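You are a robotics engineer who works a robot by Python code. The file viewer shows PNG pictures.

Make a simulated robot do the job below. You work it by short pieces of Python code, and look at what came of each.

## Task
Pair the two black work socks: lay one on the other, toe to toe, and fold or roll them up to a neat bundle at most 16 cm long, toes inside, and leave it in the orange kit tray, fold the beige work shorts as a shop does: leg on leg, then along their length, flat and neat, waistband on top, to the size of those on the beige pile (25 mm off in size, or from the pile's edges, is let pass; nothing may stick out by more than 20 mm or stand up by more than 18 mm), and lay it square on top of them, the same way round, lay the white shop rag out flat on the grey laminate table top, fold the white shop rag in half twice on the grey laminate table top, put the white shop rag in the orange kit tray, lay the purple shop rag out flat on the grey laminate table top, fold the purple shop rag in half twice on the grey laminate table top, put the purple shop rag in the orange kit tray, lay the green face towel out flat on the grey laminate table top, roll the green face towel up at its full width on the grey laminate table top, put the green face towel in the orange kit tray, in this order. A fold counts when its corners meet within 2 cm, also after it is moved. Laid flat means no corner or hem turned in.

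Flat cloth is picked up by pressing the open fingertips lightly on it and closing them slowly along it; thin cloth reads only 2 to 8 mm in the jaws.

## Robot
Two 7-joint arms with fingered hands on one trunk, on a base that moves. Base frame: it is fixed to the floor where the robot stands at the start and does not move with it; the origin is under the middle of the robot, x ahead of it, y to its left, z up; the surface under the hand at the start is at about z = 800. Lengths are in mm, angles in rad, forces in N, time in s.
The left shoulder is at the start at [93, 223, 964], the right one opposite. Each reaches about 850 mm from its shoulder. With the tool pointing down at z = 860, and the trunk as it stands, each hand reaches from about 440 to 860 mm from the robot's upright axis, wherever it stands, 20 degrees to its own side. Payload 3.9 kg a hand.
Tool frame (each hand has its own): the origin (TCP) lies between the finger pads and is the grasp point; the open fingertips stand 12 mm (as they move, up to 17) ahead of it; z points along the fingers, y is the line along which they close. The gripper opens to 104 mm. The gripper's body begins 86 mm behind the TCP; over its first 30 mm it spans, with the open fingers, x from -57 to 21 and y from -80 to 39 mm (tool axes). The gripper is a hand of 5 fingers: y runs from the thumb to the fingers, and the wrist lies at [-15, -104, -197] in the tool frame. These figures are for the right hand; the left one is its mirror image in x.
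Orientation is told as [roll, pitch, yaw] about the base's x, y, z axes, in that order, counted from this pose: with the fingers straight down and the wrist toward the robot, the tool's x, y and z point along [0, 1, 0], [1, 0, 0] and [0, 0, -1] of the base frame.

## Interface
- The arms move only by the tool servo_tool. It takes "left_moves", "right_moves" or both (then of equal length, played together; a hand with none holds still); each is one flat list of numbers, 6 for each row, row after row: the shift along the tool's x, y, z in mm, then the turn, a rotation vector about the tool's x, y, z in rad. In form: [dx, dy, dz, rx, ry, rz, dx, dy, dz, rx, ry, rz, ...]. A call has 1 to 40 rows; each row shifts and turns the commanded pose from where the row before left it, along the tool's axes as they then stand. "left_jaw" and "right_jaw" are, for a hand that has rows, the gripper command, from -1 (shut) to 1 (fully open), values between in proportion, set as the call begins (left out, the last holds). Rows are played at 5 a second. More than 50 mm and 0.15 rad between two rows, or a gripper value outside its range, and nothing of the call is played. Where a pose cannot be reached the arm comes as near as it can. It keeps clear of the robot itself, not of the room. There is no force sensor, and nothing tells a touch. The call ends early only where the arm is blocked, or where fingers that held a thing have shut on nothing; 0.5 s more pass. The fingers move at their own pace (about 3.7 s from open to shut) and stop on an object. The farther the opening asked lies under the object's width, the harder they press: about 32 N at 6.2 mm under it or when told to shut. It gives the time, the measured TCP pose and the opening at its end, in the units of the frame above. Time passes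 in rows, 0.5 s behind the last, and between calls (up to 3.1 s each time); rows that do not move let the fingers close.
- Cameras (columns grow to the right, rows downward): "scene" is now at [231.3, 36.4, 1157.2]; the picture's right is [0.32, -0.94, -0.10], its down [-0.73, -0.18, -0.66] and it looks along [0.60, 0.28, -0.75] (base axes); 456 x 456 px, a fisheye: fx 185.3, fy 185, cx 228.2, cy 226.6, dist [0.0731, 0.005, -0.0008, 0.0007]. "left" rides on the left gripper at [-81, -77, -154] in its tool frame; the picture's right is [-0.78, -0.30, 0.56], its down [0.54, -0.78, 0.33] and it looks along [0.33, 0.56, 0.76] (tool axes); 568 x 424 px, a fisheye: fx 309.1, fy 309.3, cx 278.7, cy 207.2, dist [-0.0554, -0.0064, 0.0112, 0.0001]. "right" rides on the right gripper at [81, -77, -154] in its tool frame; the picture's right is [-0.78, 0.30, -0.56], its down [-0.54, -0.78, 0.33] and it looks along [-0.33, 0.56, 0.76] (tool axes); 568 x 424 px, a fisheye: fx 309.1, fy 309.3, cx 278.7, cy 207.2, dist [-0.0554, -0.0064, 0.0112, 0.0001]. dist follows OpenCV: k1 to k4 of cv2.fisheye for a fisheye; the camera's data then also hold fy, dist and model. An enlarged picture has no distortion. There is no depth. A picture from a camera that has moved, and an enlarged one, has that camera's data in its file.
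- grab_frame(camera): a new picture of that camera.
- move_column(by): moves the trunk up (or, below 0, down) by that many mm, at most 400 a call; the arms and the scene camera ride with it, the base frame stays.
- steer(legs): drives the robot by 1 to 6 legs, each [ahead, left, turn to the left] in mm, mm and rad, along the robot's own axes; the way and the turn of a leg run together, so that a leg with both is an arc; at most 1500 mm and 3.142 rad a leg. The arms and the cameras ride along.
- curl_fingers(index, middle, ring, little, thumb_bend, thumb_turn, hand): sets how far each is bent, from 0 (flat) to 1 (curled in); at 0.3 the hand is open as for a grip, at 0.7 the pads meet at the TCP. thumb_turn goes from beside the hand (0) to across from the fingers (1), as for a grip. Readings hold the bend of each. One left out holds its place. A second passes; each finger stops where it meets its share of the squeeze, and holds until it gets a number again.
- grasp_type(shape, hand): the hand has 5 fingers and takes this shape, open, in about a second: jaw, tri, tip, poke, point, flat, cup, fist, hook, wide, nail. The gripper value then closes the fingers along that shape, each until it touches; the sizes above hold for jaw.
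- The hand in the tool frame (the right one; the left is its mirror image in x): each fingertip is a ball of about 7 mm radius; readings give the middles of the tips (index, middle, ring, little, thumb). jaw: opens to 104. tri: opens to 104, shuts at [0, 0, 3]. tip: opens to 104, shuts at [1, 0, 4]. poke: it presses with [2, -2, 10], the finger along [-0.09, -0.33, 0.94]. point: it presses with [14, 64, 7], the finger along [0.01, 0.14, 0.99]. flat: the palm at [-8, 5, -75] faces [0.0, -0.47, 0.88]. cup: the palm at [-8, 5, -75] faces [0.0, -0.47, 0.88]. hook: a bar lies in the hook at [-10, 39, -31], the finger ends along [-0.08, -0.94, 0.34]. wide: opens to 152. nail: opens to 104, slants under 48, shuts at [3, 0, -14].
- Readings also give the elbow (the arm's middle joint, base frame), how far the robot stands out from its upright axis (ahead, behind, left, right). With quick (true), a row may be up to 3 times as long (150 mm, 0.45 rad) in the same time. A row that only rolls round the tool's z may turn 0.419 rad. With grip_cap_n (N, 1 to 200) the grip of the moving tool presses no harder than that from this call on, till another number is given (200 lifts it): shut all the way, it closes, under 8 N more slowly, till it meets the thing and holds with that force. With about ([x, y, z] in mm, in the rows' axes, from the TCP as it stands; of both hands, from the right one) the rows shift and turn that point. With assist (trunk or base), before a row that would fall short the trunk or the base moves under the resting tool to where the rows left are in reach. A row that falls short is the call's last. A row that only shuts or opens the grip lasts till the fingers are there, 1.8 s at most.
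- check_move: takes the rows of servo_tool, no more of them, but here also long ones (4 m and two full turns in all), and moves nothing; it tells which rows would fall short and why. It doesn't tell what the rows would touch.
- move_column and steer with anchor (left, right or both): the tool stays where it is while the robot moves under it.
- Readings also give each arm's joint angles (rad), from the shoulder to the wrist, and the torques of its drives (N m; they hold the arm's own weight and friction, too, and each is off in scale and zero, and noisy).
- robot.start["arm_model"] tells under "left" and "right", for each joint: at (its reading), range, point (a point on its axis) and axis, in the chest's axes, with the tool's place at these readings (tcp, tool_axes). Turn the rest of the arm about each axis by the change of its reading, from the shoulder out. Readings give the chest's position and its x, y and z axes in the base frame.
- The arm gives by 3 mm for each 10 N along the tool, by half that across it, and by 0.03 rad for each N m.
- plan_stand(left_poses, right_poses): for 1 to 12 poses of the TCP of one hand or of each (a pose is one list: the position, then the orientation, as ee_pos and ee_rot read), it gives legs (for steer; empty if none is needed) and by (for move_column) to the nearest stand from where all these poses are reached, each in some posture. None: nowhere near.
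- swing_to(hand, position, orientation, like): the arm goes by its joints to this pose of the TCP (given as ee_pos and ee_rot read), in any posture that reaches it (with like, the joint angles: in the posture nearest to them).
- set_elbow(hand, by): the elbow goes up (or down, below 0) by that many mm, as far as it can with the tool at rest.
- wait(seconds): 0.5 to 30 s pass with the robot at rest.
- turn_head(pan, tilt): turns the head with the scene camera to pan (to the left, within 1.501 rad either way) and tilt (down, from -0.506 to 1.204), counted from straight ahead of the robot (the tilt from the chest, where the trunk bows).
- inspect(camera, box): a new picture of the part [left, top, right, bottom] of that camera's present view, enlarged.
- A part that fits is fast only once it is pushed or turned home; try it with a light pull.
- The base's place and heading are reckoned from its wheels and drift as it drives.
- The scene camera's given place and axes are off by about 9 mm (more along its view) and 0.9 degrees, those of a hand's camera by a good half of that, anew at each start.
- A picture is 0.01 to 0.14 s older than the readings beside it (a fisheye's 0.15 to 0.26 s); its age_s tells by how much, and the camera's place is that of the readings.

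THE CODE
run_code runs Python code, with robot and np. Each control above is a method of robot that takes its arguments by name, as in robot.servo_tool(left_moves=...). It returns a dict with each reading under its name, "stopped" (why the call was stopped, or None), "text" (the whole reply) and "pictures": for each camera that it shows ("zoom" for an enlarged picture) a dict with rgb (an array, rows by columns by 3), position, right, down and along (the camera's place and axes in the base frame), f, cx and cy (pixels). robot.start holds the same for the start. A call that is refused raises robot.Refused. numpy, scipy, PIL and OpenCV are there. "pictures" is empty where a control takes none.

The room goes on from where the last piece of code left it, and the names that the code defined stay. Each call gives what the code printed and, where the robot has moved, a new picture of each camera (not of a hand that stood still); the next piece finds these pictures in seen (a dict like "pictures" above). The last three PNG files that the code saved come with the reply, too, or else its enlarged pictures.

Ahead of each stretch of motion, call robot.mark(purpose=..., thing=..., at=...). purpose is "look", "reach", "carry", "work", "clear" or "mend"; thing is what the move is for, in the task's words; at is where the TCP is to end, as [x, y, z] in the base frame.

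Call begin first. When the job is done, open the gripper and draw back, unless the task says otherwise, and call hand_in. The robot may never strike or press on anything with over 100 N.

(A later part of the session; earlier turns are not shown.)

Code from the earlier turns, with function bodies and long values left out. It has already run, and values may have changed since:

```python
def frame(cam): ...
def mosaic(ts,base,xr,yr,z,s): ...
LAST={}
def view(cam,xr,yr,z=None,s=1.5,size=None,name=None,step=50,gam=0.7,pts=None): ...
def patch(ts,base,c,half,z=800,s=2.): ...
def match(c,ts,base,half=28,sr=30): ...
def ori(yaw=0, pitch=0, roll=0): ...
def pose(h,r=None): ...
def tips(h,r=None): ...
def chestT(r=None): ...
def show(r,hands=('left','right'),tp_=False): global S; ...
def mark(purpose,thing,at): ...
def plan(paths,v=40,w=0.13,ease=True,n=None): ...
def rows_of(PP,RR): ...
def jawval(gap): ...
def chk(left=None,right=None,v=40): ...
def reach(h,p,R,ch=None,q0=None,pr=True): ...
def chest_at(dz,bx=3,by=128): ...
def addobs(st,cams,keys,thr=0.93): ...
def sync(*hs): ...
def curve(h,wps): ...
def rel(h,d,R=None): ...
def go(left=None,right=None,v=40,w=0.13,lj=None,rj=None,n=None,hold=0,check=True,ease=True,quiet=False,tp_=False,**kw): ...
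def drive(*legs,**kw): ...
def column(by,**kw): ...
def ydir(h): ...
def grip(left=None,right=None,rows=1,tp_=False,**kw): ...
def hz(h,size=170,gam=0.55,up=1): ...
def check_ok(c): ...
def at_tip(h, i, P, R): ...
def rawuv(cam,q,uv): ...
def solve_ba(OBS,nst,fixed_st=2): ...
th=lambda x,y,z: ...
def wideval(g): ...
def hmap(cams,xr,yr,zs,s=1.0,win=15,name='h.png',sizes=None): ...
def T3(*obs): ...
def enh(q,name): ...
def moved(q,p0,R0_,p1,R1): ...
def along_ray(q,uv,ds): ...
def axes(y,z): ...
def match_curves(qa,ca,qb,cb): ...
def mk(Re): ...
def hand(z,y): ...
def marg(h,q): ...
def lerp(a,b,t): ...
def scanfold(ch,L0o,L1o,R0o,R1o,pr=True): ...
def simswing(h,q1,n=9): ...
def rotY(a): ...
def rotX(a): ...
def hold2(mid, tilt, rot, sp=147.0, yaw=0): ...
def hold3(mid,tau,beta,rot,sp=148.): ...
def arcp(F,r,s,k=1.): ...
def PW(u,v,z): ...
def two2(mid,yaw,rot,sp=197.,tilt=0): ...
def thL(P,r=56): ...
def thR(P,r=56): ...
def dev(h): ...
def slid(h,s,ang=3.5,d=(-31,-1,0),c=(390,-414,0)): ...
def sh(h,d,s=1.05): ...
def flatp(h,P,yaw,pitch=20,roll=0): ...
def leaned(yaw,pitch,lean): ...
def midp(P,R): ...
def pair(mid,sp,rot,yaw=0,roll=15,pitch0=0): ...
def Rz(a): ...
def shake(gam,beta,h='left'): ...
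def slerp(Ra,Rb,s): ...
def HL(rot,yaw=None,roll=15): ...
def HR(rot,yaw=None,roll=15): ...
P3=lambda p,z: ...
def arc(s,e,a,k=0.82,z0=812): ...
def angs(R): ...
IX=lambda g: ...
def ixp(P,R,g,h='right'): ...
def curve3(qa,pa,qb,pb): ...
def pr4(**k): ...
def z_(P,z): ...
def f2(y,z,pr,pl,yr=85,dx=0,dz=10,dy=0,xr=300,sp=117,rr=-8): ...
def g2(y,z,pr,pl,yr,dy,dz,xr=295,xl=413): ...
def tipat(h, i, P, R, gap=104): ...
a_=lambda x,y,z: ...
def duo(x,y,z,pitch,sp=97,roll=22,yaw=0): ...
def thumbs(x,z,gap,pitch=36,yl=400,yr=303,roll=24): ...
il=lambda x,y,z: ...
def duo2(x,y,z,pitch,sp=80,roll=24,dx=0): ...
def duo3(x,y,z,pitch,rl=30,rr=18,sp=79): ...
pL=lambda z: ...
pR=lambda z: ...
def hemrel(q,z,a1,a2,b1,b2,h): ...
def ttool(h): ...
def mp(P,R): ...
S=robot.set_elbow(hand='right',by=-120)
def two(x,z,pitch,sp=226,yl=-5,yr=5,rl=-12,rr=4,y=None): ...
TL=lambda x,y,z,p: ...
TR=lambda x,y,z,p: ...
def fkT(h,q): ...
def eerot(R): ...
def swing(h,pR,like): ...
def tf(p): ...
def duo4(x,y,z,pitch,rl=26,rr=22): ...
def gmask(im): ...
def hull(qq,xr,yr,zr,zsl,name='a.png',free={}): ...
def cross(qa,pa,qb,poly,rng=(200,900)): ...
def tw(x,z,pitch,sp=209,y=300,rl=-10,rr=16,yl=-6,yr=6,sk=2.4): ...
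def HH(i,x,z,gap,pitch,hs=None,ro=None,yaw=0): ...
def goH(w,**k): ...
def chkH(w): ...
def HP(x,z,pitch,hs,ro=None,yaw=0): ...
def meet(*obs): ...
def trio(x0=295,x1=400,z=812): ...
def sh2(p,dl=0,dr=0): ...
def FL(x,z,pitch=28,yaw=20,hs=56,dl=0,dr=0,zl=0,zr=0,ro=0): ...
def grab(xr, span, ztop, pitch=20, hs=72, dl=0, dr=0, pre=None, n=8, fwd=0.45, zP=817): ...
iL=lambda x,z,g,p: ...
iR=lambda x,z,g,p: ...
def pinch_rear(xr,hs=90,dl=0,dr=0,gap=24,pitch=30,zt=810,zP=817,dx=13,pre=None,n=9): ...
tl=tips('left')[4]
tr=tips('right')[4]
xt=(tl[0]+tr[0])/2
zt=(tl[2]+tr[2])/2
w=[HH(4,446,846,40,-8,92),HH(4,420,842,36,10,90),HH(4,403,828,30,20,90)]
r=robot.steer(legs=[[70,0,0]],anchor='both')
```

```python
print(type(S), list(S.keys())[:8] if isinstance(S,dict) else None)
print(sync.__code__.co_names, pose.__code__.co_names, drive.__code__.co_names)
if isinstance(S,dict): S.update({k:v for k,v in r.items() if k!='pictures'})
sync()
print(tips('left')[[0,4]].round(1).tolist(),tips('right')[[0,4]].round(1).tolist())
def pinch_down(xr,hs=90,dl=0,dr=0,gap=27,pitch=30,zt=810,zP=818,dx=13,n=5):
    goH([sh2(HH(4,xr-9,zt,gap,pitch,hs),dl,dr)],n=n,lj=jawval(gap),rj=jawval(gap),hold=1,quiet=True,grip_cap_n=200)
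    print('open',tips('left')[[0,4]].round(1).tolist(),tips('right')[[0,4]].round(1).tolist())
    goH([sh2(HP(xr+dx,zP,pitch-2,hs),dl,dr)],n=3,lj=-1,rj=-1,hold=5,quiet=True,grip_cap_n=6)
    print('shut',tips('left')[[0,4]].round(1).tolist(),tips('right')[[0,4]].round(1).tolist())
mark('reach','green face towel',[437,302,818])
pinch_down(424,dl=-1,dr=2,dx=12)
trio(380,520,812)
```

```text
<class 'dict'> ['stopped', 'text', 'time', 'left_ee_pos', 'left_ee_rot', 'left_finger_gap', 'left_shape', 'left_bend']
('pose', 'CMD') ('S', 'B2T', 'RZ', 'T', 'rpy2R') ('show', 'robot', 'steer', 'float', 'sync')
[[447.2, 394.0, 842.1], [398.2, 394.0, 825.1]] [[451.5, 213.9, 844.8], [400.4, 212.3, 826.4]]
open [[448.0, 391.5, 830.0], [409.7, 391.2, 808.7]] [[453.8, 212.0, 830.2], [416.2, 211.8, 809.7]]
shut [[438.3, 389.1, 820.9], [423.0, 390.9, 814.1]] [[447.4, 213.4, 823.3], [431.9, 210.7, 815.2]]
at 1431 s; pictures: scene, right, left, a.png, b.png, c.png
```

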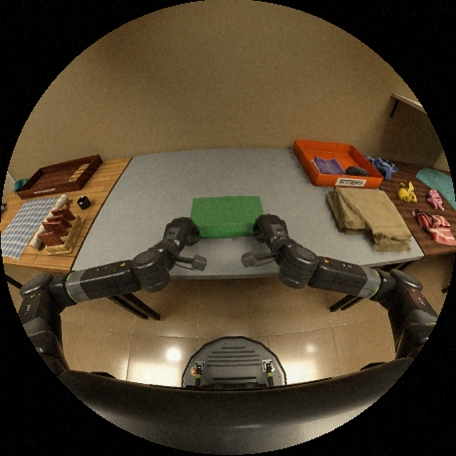

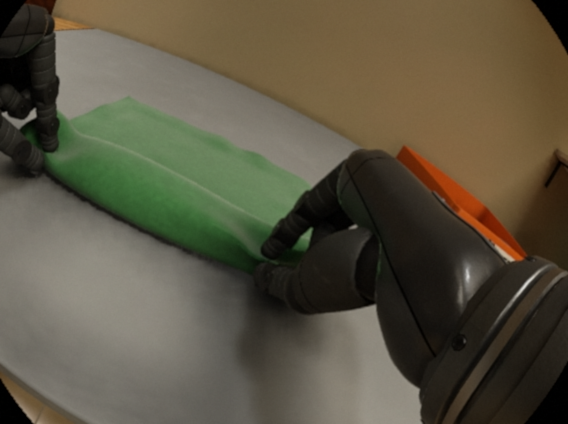

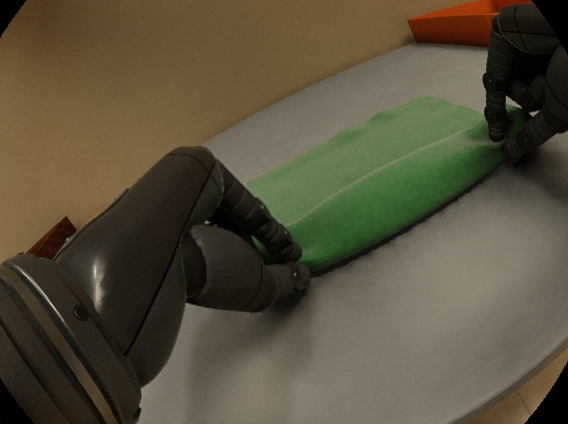

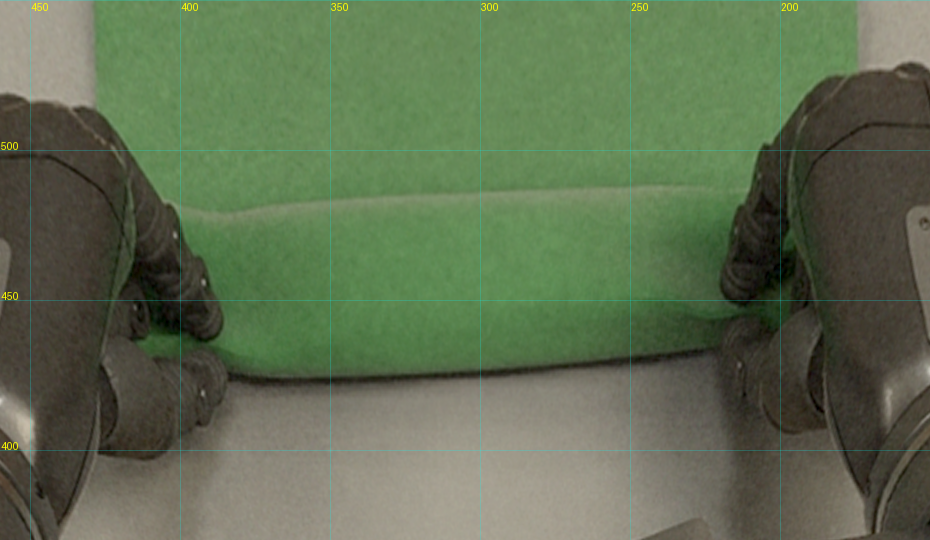

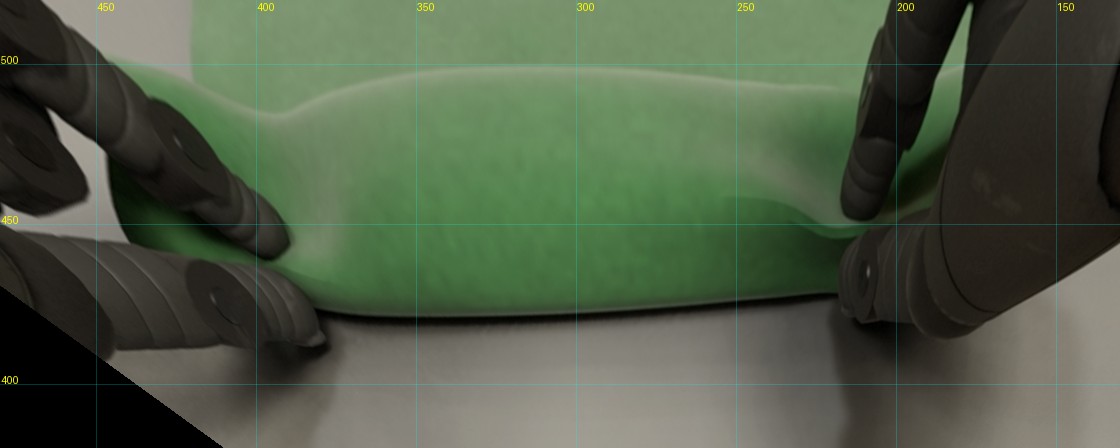

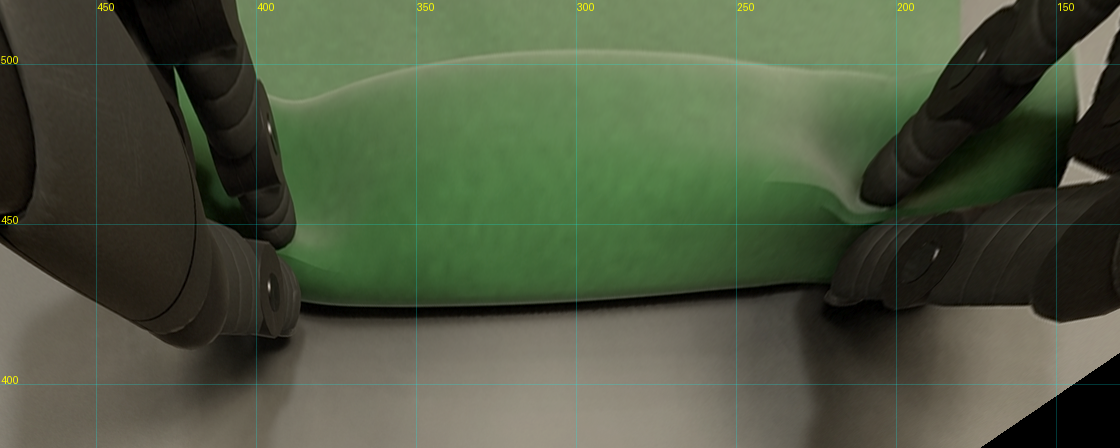

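```python
mark('work','green face towel',[478,302,845])
w=[sh2(HP(442,832,16,92),-1,1),sh2(HP(458,842,-2,94),-1,1),HP(479,845,-20,95)]
print(chkH(w)[:60])
goH(w,n=9,hold=2,quiet=True)
print(tips('left')[[0,4]].round(1).tolist(),tips('right')[[0,4]].round(1).tolist())
trio(420,630,806)
```

```text
every row is in reach
left fingertips at the last pose, as n
[[481.4, 393.4, 843.8], [466.4, 395.5, 849.4]] [[487.3, 208.5, 842.0], [471.6, 205.7, 848.2]]
at 1434 s; pictures: scene, right, left, a.png, b.png, c.png
```

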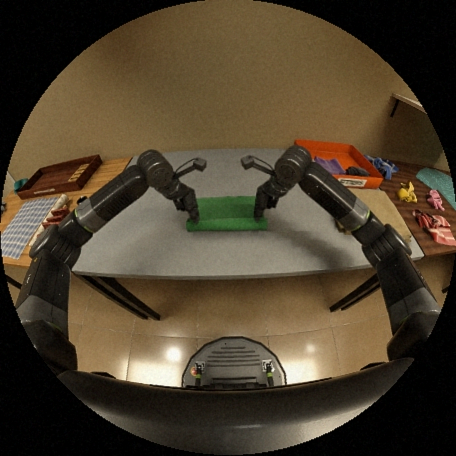

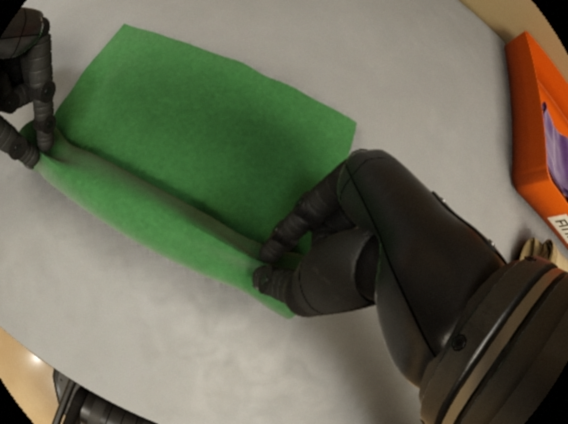

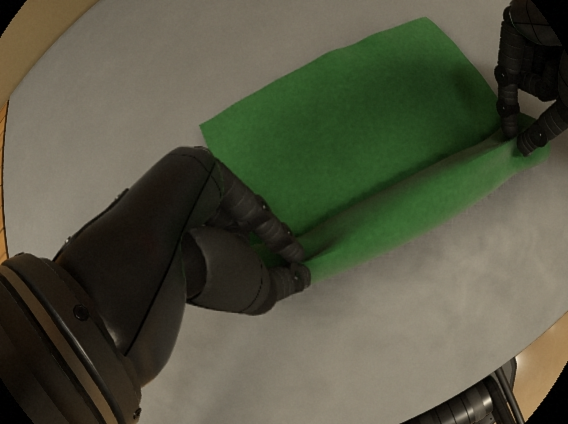

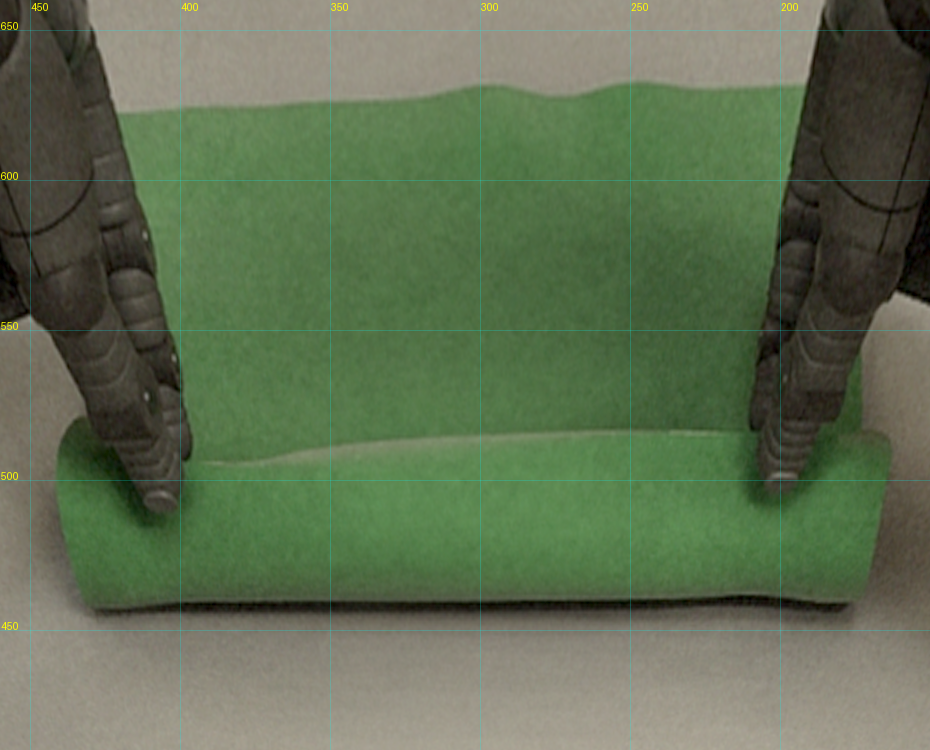

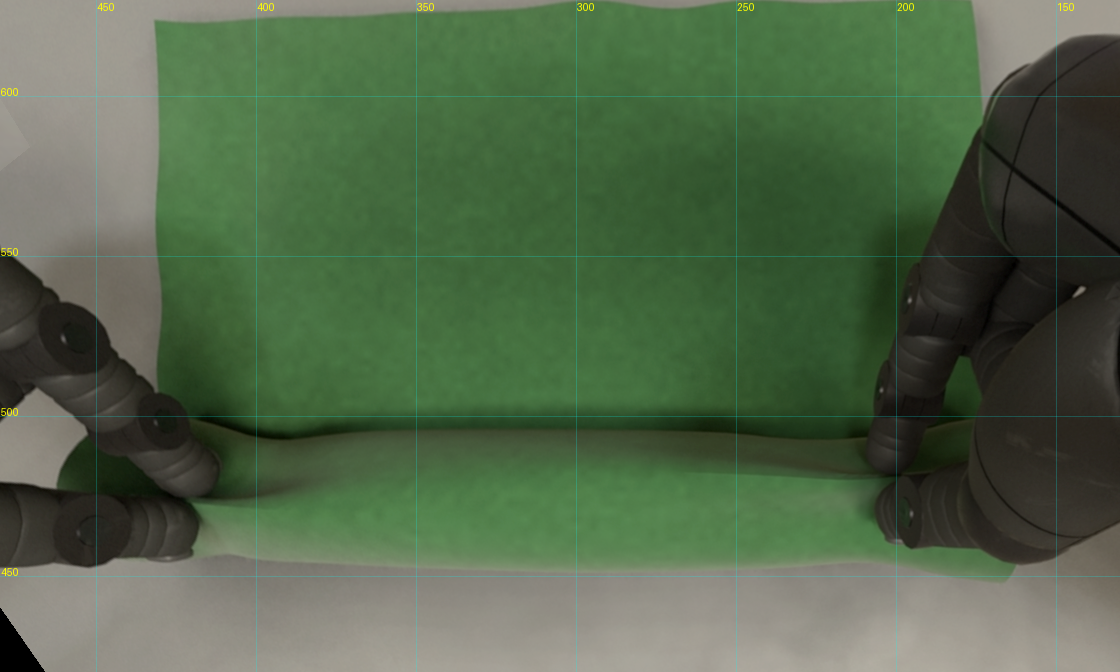

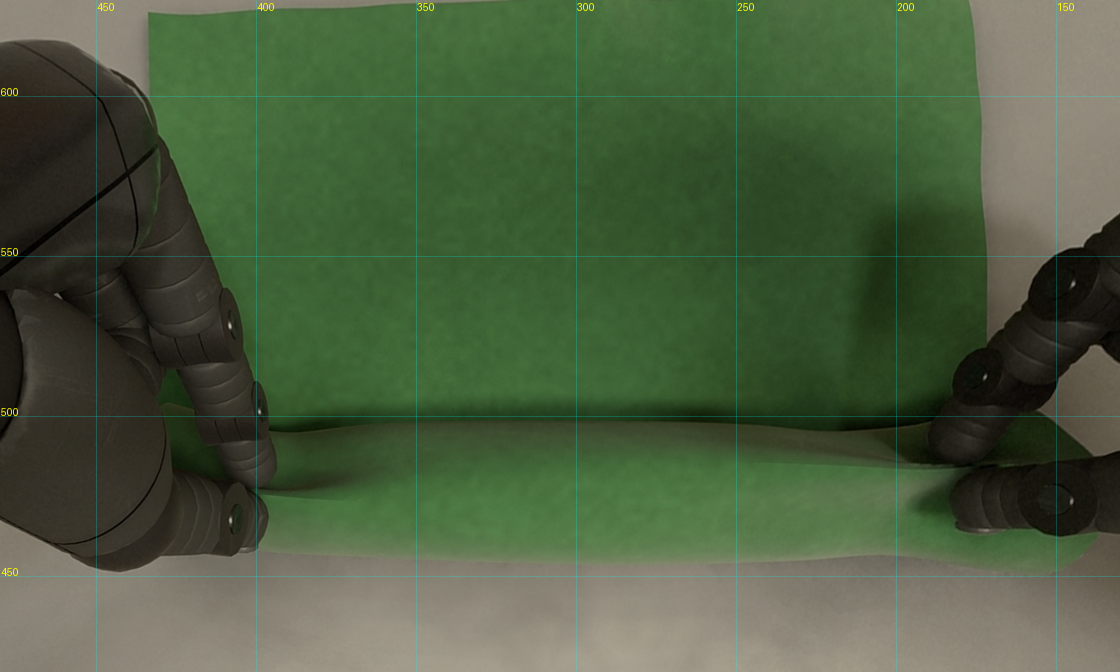

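```python
w=[HP(495,841,-30,95),HP(508,834,-38,95),HP(517,826,-43,94),HP(522,820,-39,93)]
print(chkH(w)[:60])
goH(w,n=10,hold=2,quiet=True)
print(tips('left')[[0,4]].round(1).tolist(),tips('right')[[0,4]].round(1).tolist())
trio(450,660,806)
```

```text
every row is in reach
left fingertips at the last pose, as n
[[524.3, 391.5, 816.8], [511.8, 394.7, 826.0]] [[529.2, 210.7, 814.1], [515.4, 207.8, 825.7]]
at 1436 s; pictures: scene, right, left, a.png, b.png, c.png
```

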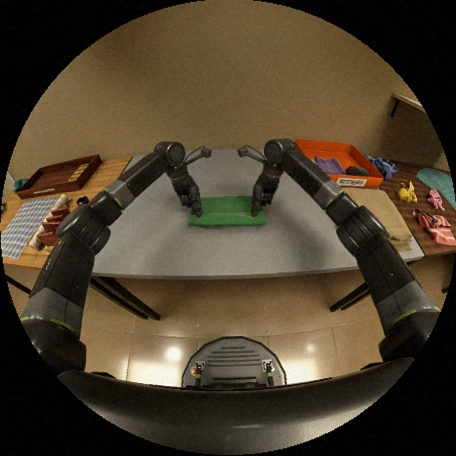

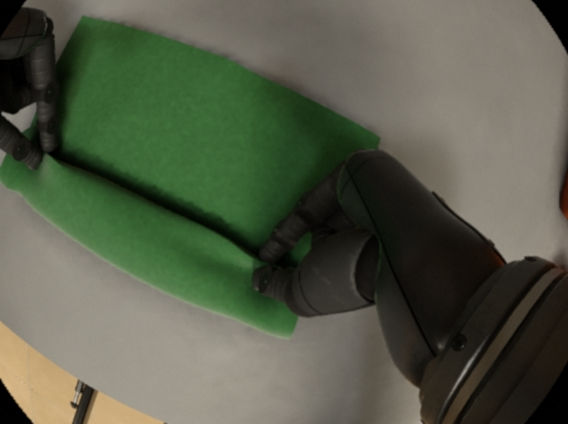

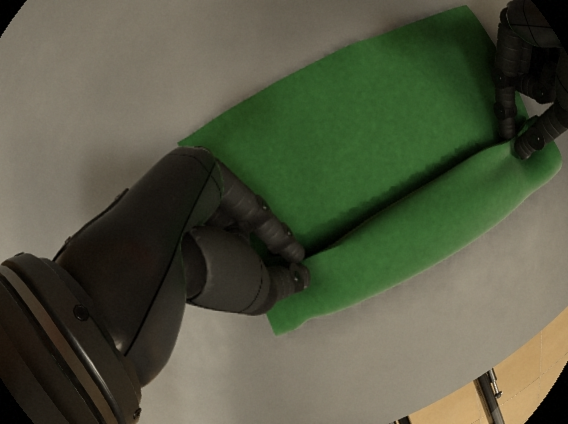

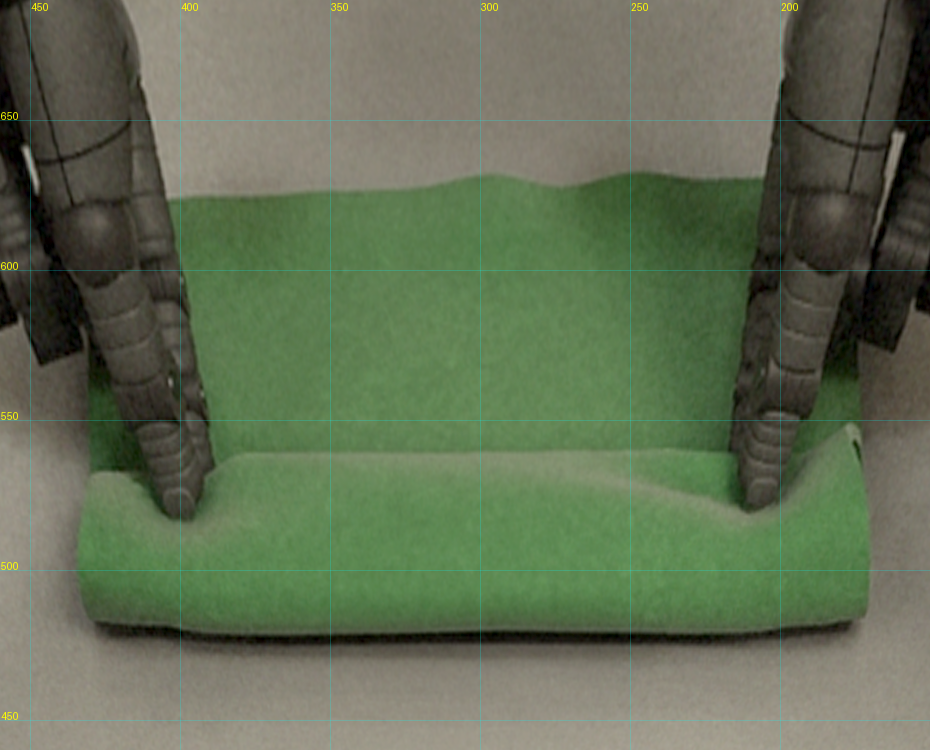

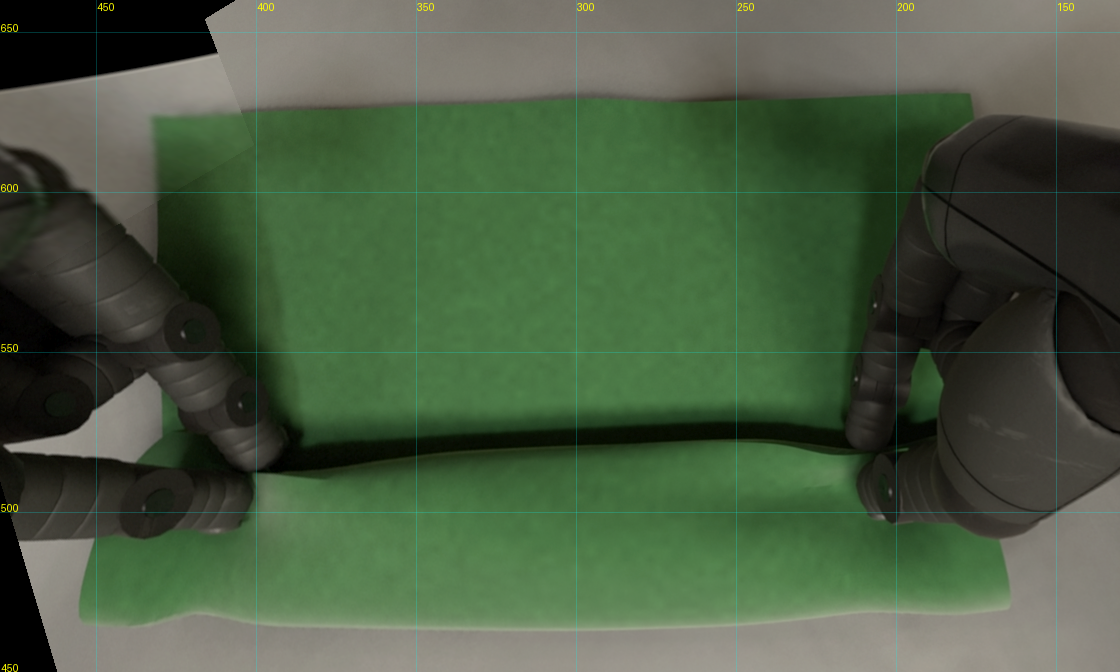

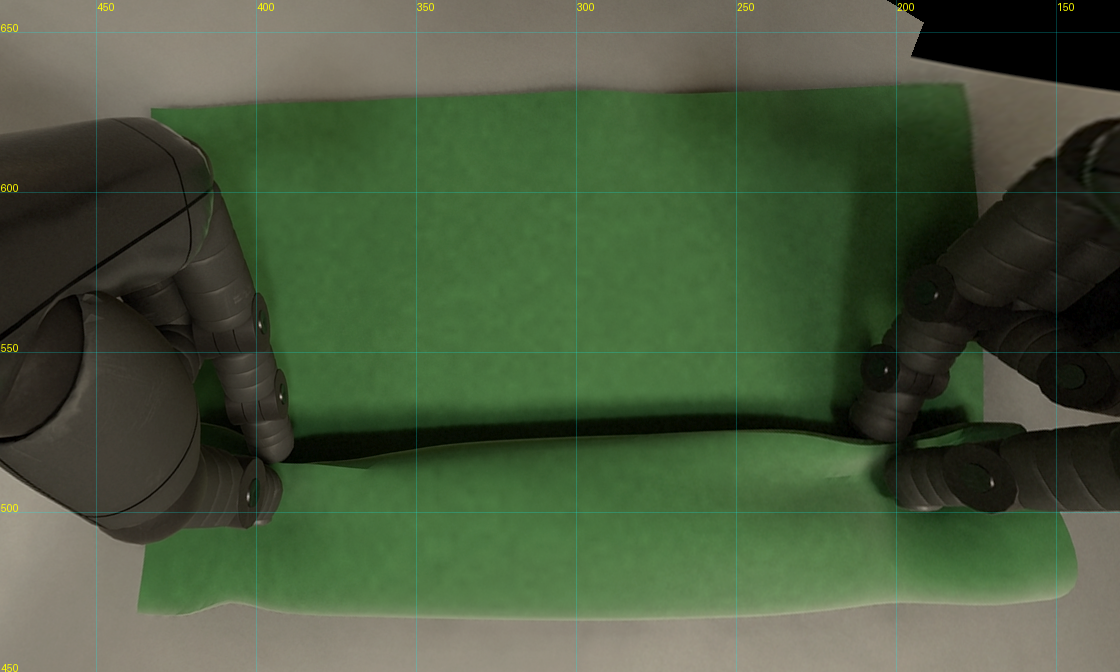

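```python
tl=tips('left')[4]; tr=tips('right')[4]
xt=(tl[0]+tr[0])/2-2; zt=(tl[2]+tr[2])/2
w=[HH(4,xt+1,zt+1,8,-24,93),HH(4,xt+4,zt+2,24,-12,93),HH(4,xt+6,zt+4,38,-6,93)]
print(chkH(w)[:40])
goH(w,n=8,lj=jawval(38),rj=jawval(38),hold=1,quiet=True,grip_cap_n=200)
print(tips('left')[[0,4]].round(1).tolist(),tips('right')[[0,4]].round(1).tolist())
mark('reach','green face towel',[480,302,835])
w=[HH(4,xt-2,850,38,2,92),HH(4,xt-30,850,38,12,90),HH(4,458,832,38,20,90)]
print(chkH(w)[:40])
goH(w,n=8,hold=2,quiet=True)
print(tips('left')[[0,4]].round(1).tolist(),tips('right')[[0,4]].round(1).tolist())
trio(440,650,812)
```

```text
every row is in reach
left fingertips at
[[567.8, 394.4, 824.0], [507.9, 394.9, 831.5]] [[570.8, 209.8, 823.9], [518.3, 209.0, 830.3]]
every row is in reach
left fingertips at
[[504.4, 391.9, 848.4], [453.8, 392.3, 832.3]] [[508.4, 212.9, 849.0], [458.3, 212.3, 831.8]]
at 1441 s; pictures: scene, right, left, a.png, b.png, c.png
```

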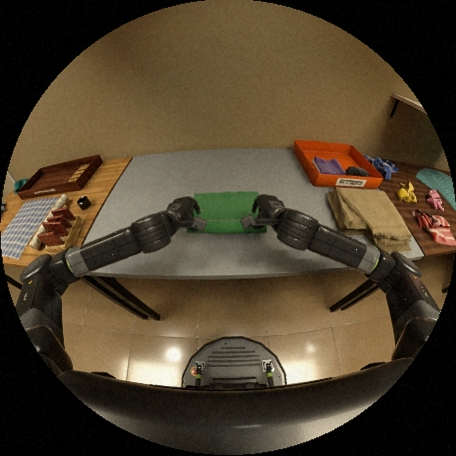

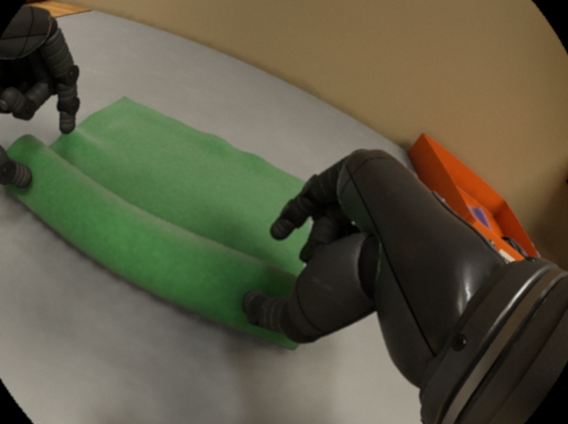

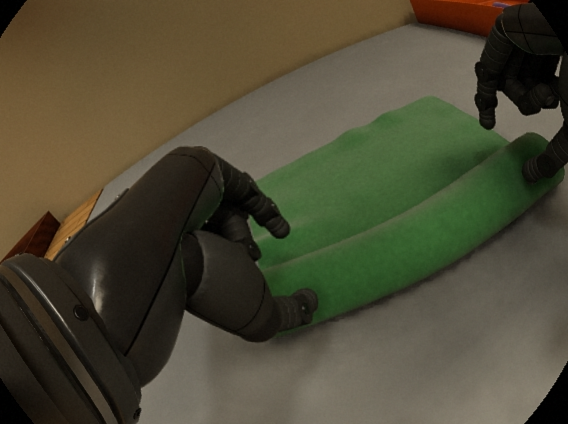

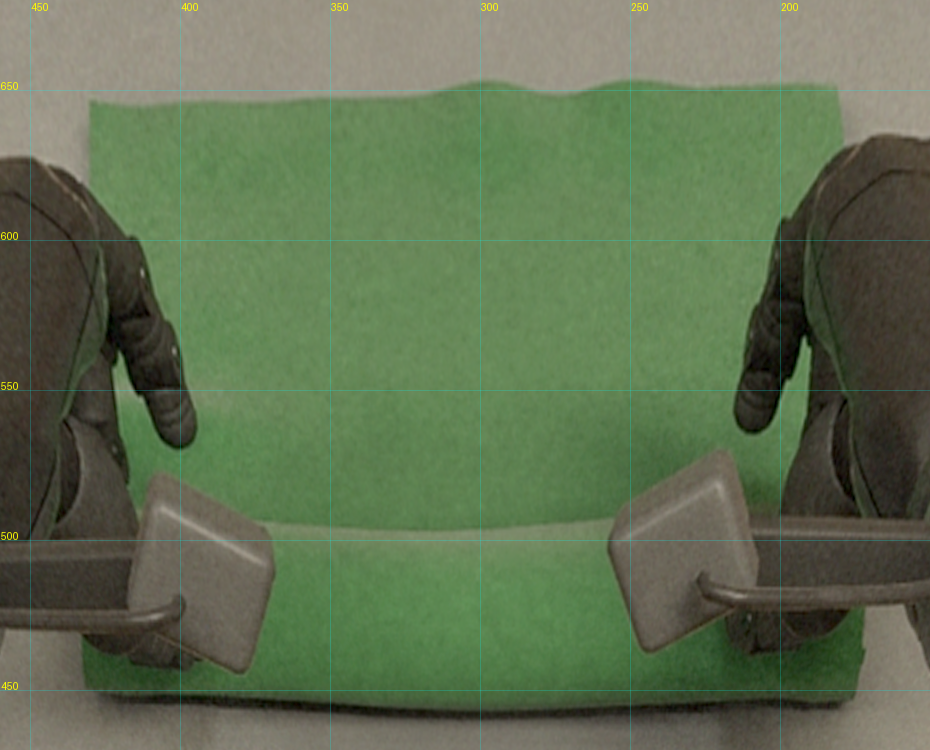

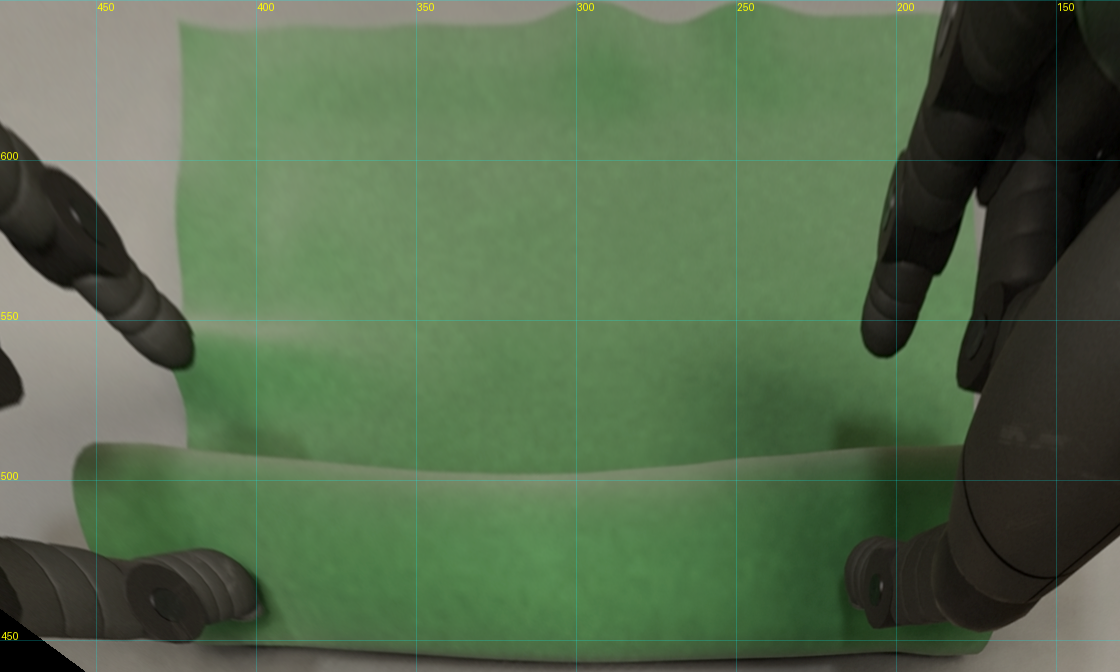

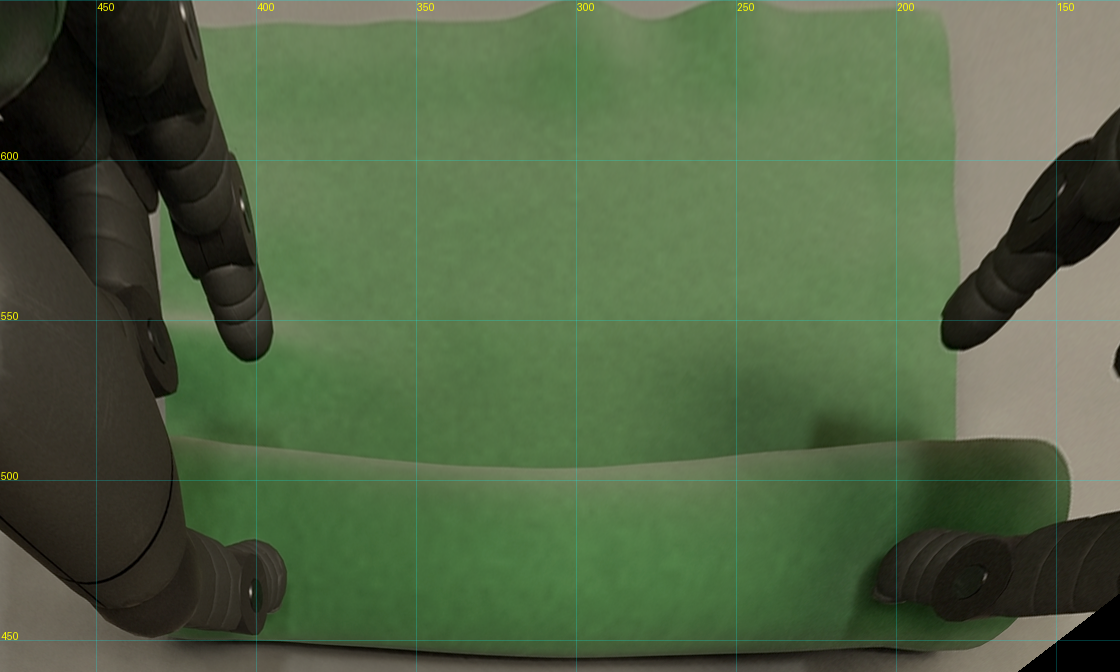

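```python
mark('work','green face towel',[535,302,850])
w=[HH(4,470,835,38,24,91),HH(4,490,838,38,28,92),HH(4,512,838,38,30,93)]
print(chkH(w)[:40])
goH(w,n=9,hold=2,quiet=True)
print(tips('left')[[0,4]].round(1).tolist(),tips('right')[[0,4]].round(1).tolist())
trio(440,670,808)
```

```text
every row is in reach
left fingertips at
[[555.4, 394.6, 863.2], [508.4, 395.1, 838.6]] [[558.6, 209.8, 863.6], [512.3, 209.1, 837.9]]
at 1445 s; pictures: scene, right, left, a.png, b.png, c.png
```

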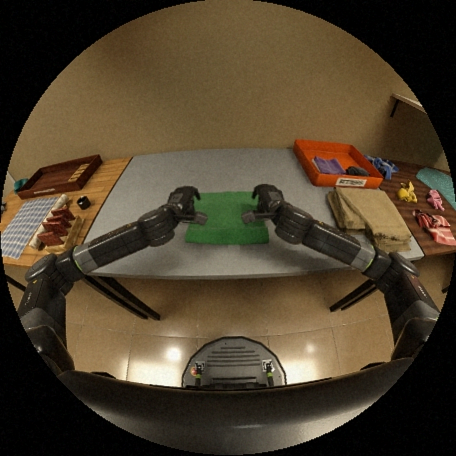

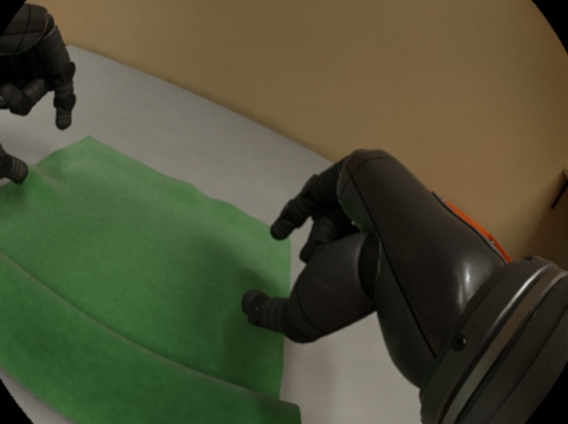

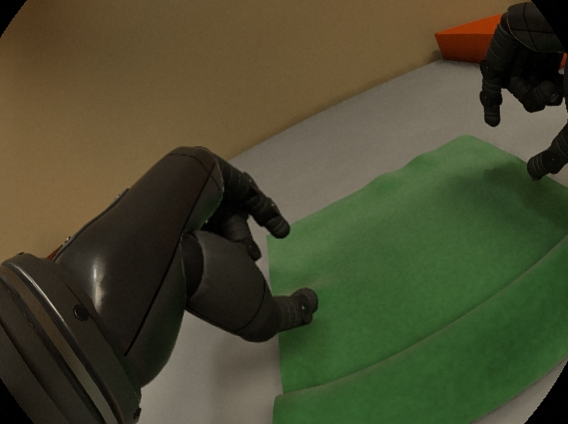

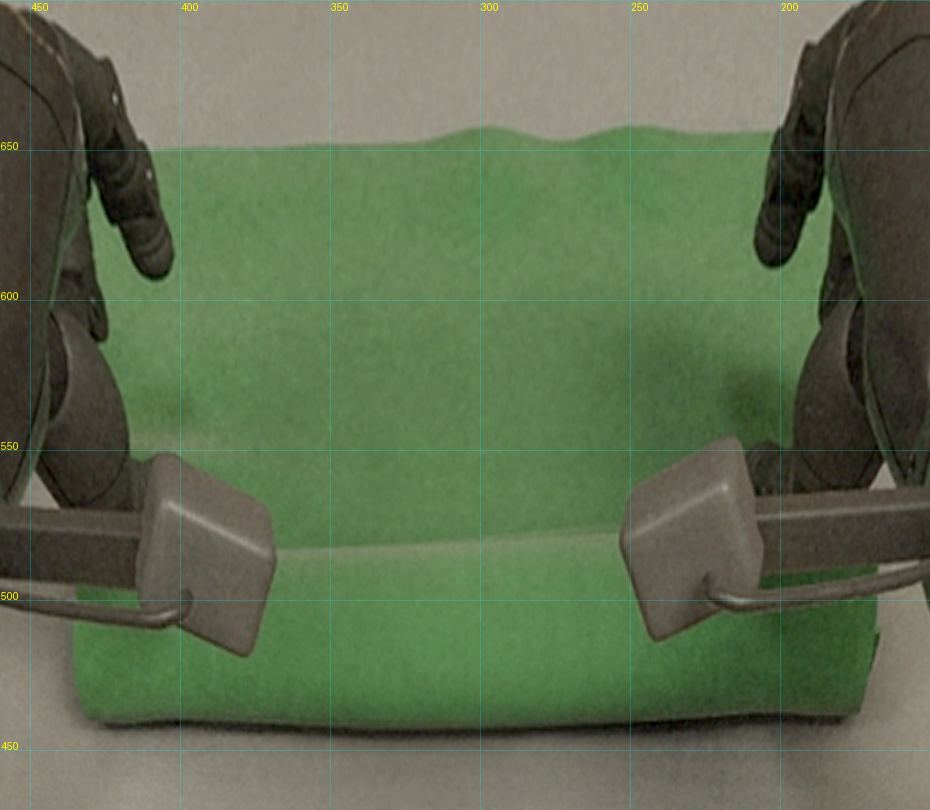

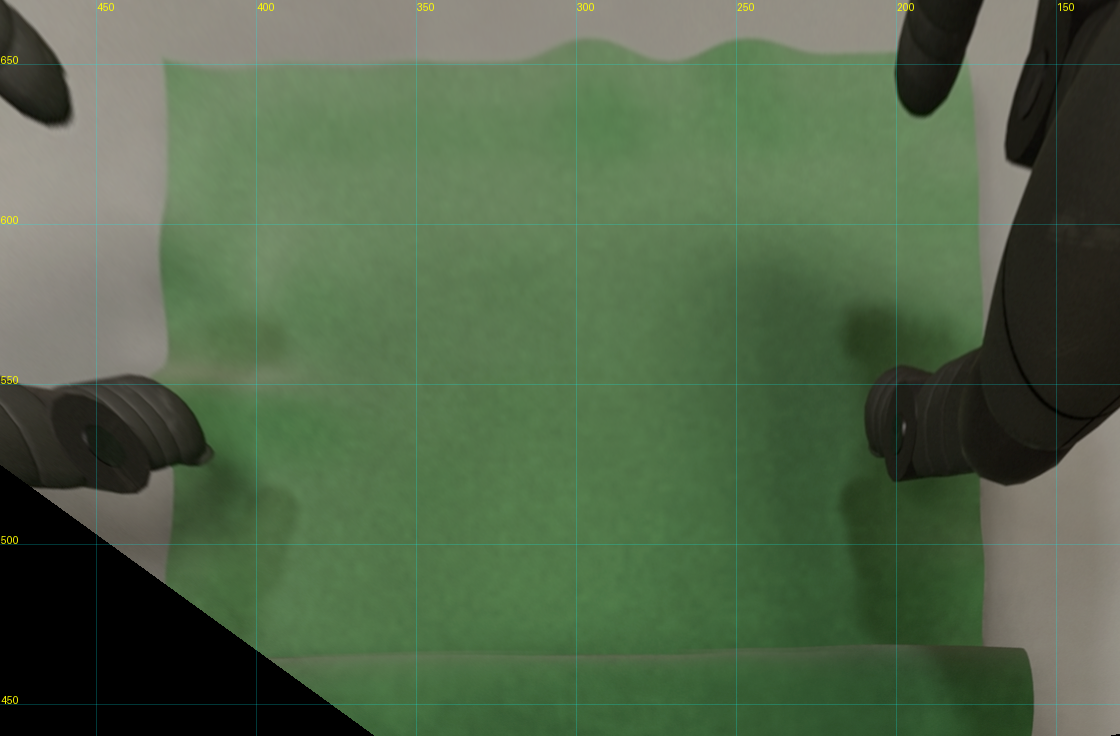

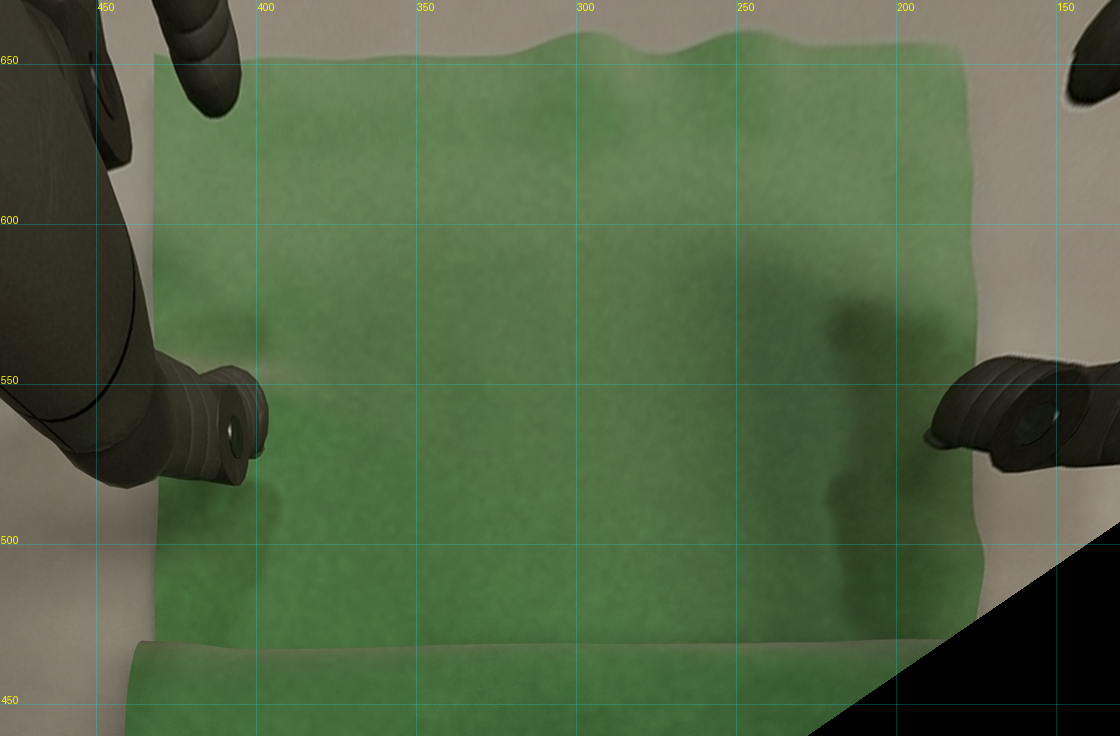

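```python
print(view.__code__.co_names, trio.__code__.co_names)
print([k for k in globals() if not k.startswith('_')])
r=robot.grab_frame(camera='scene')
print(r['pictures']['scene'].keys())
view('scene',(300,680),(130,480),z=808,s=2.6,name='a.png')
view('right',(330,670),(130,480),z=808,s=2.6,name='b.png',gam=0.8)
```

```text
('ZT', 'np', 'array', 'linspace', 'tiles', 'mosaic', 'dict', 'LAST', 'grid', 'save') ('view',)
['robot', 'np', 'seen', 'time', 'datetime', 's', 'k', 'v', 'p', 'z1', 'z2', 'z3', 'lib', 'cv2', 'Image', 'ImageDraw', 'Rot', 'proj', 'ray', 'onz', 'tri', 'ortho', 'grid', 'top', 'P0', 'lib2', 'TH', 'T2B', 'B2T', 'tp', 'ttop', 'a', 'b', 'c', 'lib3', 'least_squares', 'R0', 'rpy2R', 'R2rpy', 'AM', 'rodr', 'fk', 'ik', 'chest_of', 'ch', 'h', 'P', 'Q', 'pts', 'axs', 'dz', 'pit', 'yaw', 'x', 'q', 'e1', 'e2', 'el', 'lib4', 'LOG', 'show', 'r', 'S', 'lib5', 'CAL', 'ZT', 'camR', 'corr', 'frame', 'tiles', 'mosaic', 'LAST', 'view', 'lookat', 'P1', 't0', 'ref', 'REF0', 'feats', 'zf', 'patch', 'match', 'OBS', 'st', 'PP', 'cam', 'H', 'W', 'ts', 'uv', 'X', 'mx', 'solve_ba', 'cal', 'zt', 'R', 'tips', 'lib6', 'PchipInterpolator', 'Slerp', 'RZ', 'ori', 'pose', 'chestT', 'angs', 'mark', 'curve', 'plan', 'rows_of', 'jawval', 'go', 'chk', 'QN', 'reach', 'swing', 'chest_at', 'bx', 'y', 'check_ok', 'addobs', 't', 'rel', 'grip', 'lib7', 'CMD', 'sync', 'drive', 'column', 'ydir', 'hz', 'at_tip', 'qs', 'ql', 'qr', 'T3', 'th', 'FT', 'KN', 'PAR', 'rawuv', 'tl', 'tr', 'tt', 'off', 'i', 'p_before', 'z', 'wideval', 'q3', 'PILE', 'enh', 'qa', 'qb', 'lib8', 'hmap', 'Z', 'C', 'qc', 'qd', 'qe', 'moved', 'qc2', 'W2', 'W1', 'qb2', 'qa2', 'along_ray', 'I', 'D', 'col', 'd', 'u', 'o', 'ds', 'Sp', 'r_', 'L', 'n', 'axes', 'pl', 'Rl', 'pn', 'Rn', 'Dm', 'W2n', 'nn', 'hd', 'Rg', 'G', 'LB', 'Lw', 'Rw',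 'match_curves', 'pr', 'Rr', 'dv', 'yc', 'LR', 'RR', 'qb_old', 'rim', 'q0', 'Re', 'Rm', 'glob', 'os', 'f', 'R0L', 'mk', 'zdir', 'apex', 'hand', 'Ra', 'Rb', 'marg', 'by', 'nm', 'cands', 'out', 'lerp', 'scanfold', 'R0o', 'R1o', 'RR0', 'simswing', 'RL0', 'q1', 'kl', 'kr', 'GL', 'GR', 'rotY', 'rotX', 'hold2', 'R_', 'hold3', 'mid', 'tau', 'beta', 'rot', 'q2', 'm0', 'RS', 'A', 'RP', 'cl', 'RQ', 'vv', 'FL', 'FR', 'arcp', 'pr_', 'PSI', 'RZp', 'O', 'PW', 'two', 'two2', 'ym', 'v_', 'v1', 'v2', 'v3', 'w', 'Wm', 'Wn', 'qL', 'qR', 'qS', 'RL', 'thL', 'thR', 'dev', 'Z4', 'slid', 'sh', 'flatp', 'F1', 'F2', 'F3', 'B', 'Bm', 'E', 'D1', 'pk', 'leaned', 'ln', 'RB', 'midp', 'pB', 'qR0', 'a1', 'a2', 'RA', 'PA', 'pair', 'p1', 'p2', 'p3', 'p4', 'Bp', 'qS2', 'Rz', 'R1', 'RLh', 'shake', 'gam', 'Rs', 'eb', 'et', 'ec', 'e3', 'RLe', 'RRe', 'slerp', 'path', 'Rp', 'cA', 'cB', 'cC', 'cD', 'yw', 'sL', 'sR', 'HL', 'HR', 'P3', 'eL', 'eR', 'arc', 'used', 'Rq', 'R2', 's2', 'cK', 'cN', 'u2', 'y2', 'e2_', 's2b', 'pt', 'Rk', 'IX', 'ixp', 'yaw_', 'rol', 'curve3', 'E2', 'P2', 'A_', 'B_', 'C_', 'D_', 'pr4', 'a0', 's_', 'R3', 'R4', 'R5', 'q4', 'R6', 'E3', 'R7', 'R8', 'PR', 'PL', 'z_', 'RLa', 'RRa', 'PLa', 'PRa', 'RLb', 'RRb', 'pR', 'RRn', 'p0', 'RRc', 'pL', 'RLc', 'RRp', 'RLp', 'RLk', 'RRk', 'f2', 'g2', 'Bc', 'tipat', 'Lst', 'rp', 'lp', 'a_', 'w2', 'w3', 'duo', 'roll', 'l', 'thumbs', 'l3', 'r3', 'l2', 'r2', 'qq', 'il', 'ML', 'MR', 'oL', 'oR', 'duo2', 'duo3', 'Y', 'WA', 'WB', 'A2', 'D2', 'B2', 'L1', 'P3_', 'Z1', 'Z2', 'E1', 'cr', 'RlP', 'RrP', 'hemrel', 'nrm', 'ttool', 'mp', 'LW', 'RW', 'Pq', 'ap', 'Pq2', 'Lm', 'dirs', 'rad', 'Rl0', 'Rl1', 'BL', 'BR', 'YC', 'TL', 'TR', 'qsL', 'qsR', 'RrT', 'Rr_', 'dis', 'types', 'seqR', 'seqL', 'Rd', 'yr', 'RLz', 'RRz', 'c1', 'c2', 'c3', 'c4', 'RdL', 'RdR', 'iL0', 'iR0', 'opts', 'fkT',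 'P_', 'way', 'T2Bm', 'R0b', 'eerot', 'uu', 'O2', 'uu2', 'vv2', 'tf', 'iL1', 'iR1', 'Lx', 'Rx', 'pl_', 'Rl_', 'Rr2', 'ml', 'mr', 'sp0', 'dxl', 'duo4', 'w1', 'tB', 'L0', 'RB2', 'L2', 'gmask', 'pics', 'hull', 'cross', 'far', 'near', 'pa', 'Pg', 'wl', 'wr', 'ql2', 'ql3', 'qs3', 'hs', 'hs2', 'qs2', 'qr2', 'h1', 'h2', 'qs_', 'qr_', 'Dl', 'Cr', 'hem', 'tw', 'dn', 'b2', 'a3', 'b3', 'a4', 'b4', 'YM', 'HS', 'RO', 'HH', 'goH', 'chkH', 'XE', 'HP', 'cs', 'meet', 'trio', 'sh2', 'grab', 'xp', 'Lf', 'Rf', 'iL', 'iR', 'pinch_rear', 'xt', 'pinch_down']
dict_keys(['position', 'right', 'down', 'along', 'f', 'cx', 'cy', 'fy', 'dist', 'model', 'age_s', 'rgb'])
at 1445 s; pictures: a.png, b.png
```

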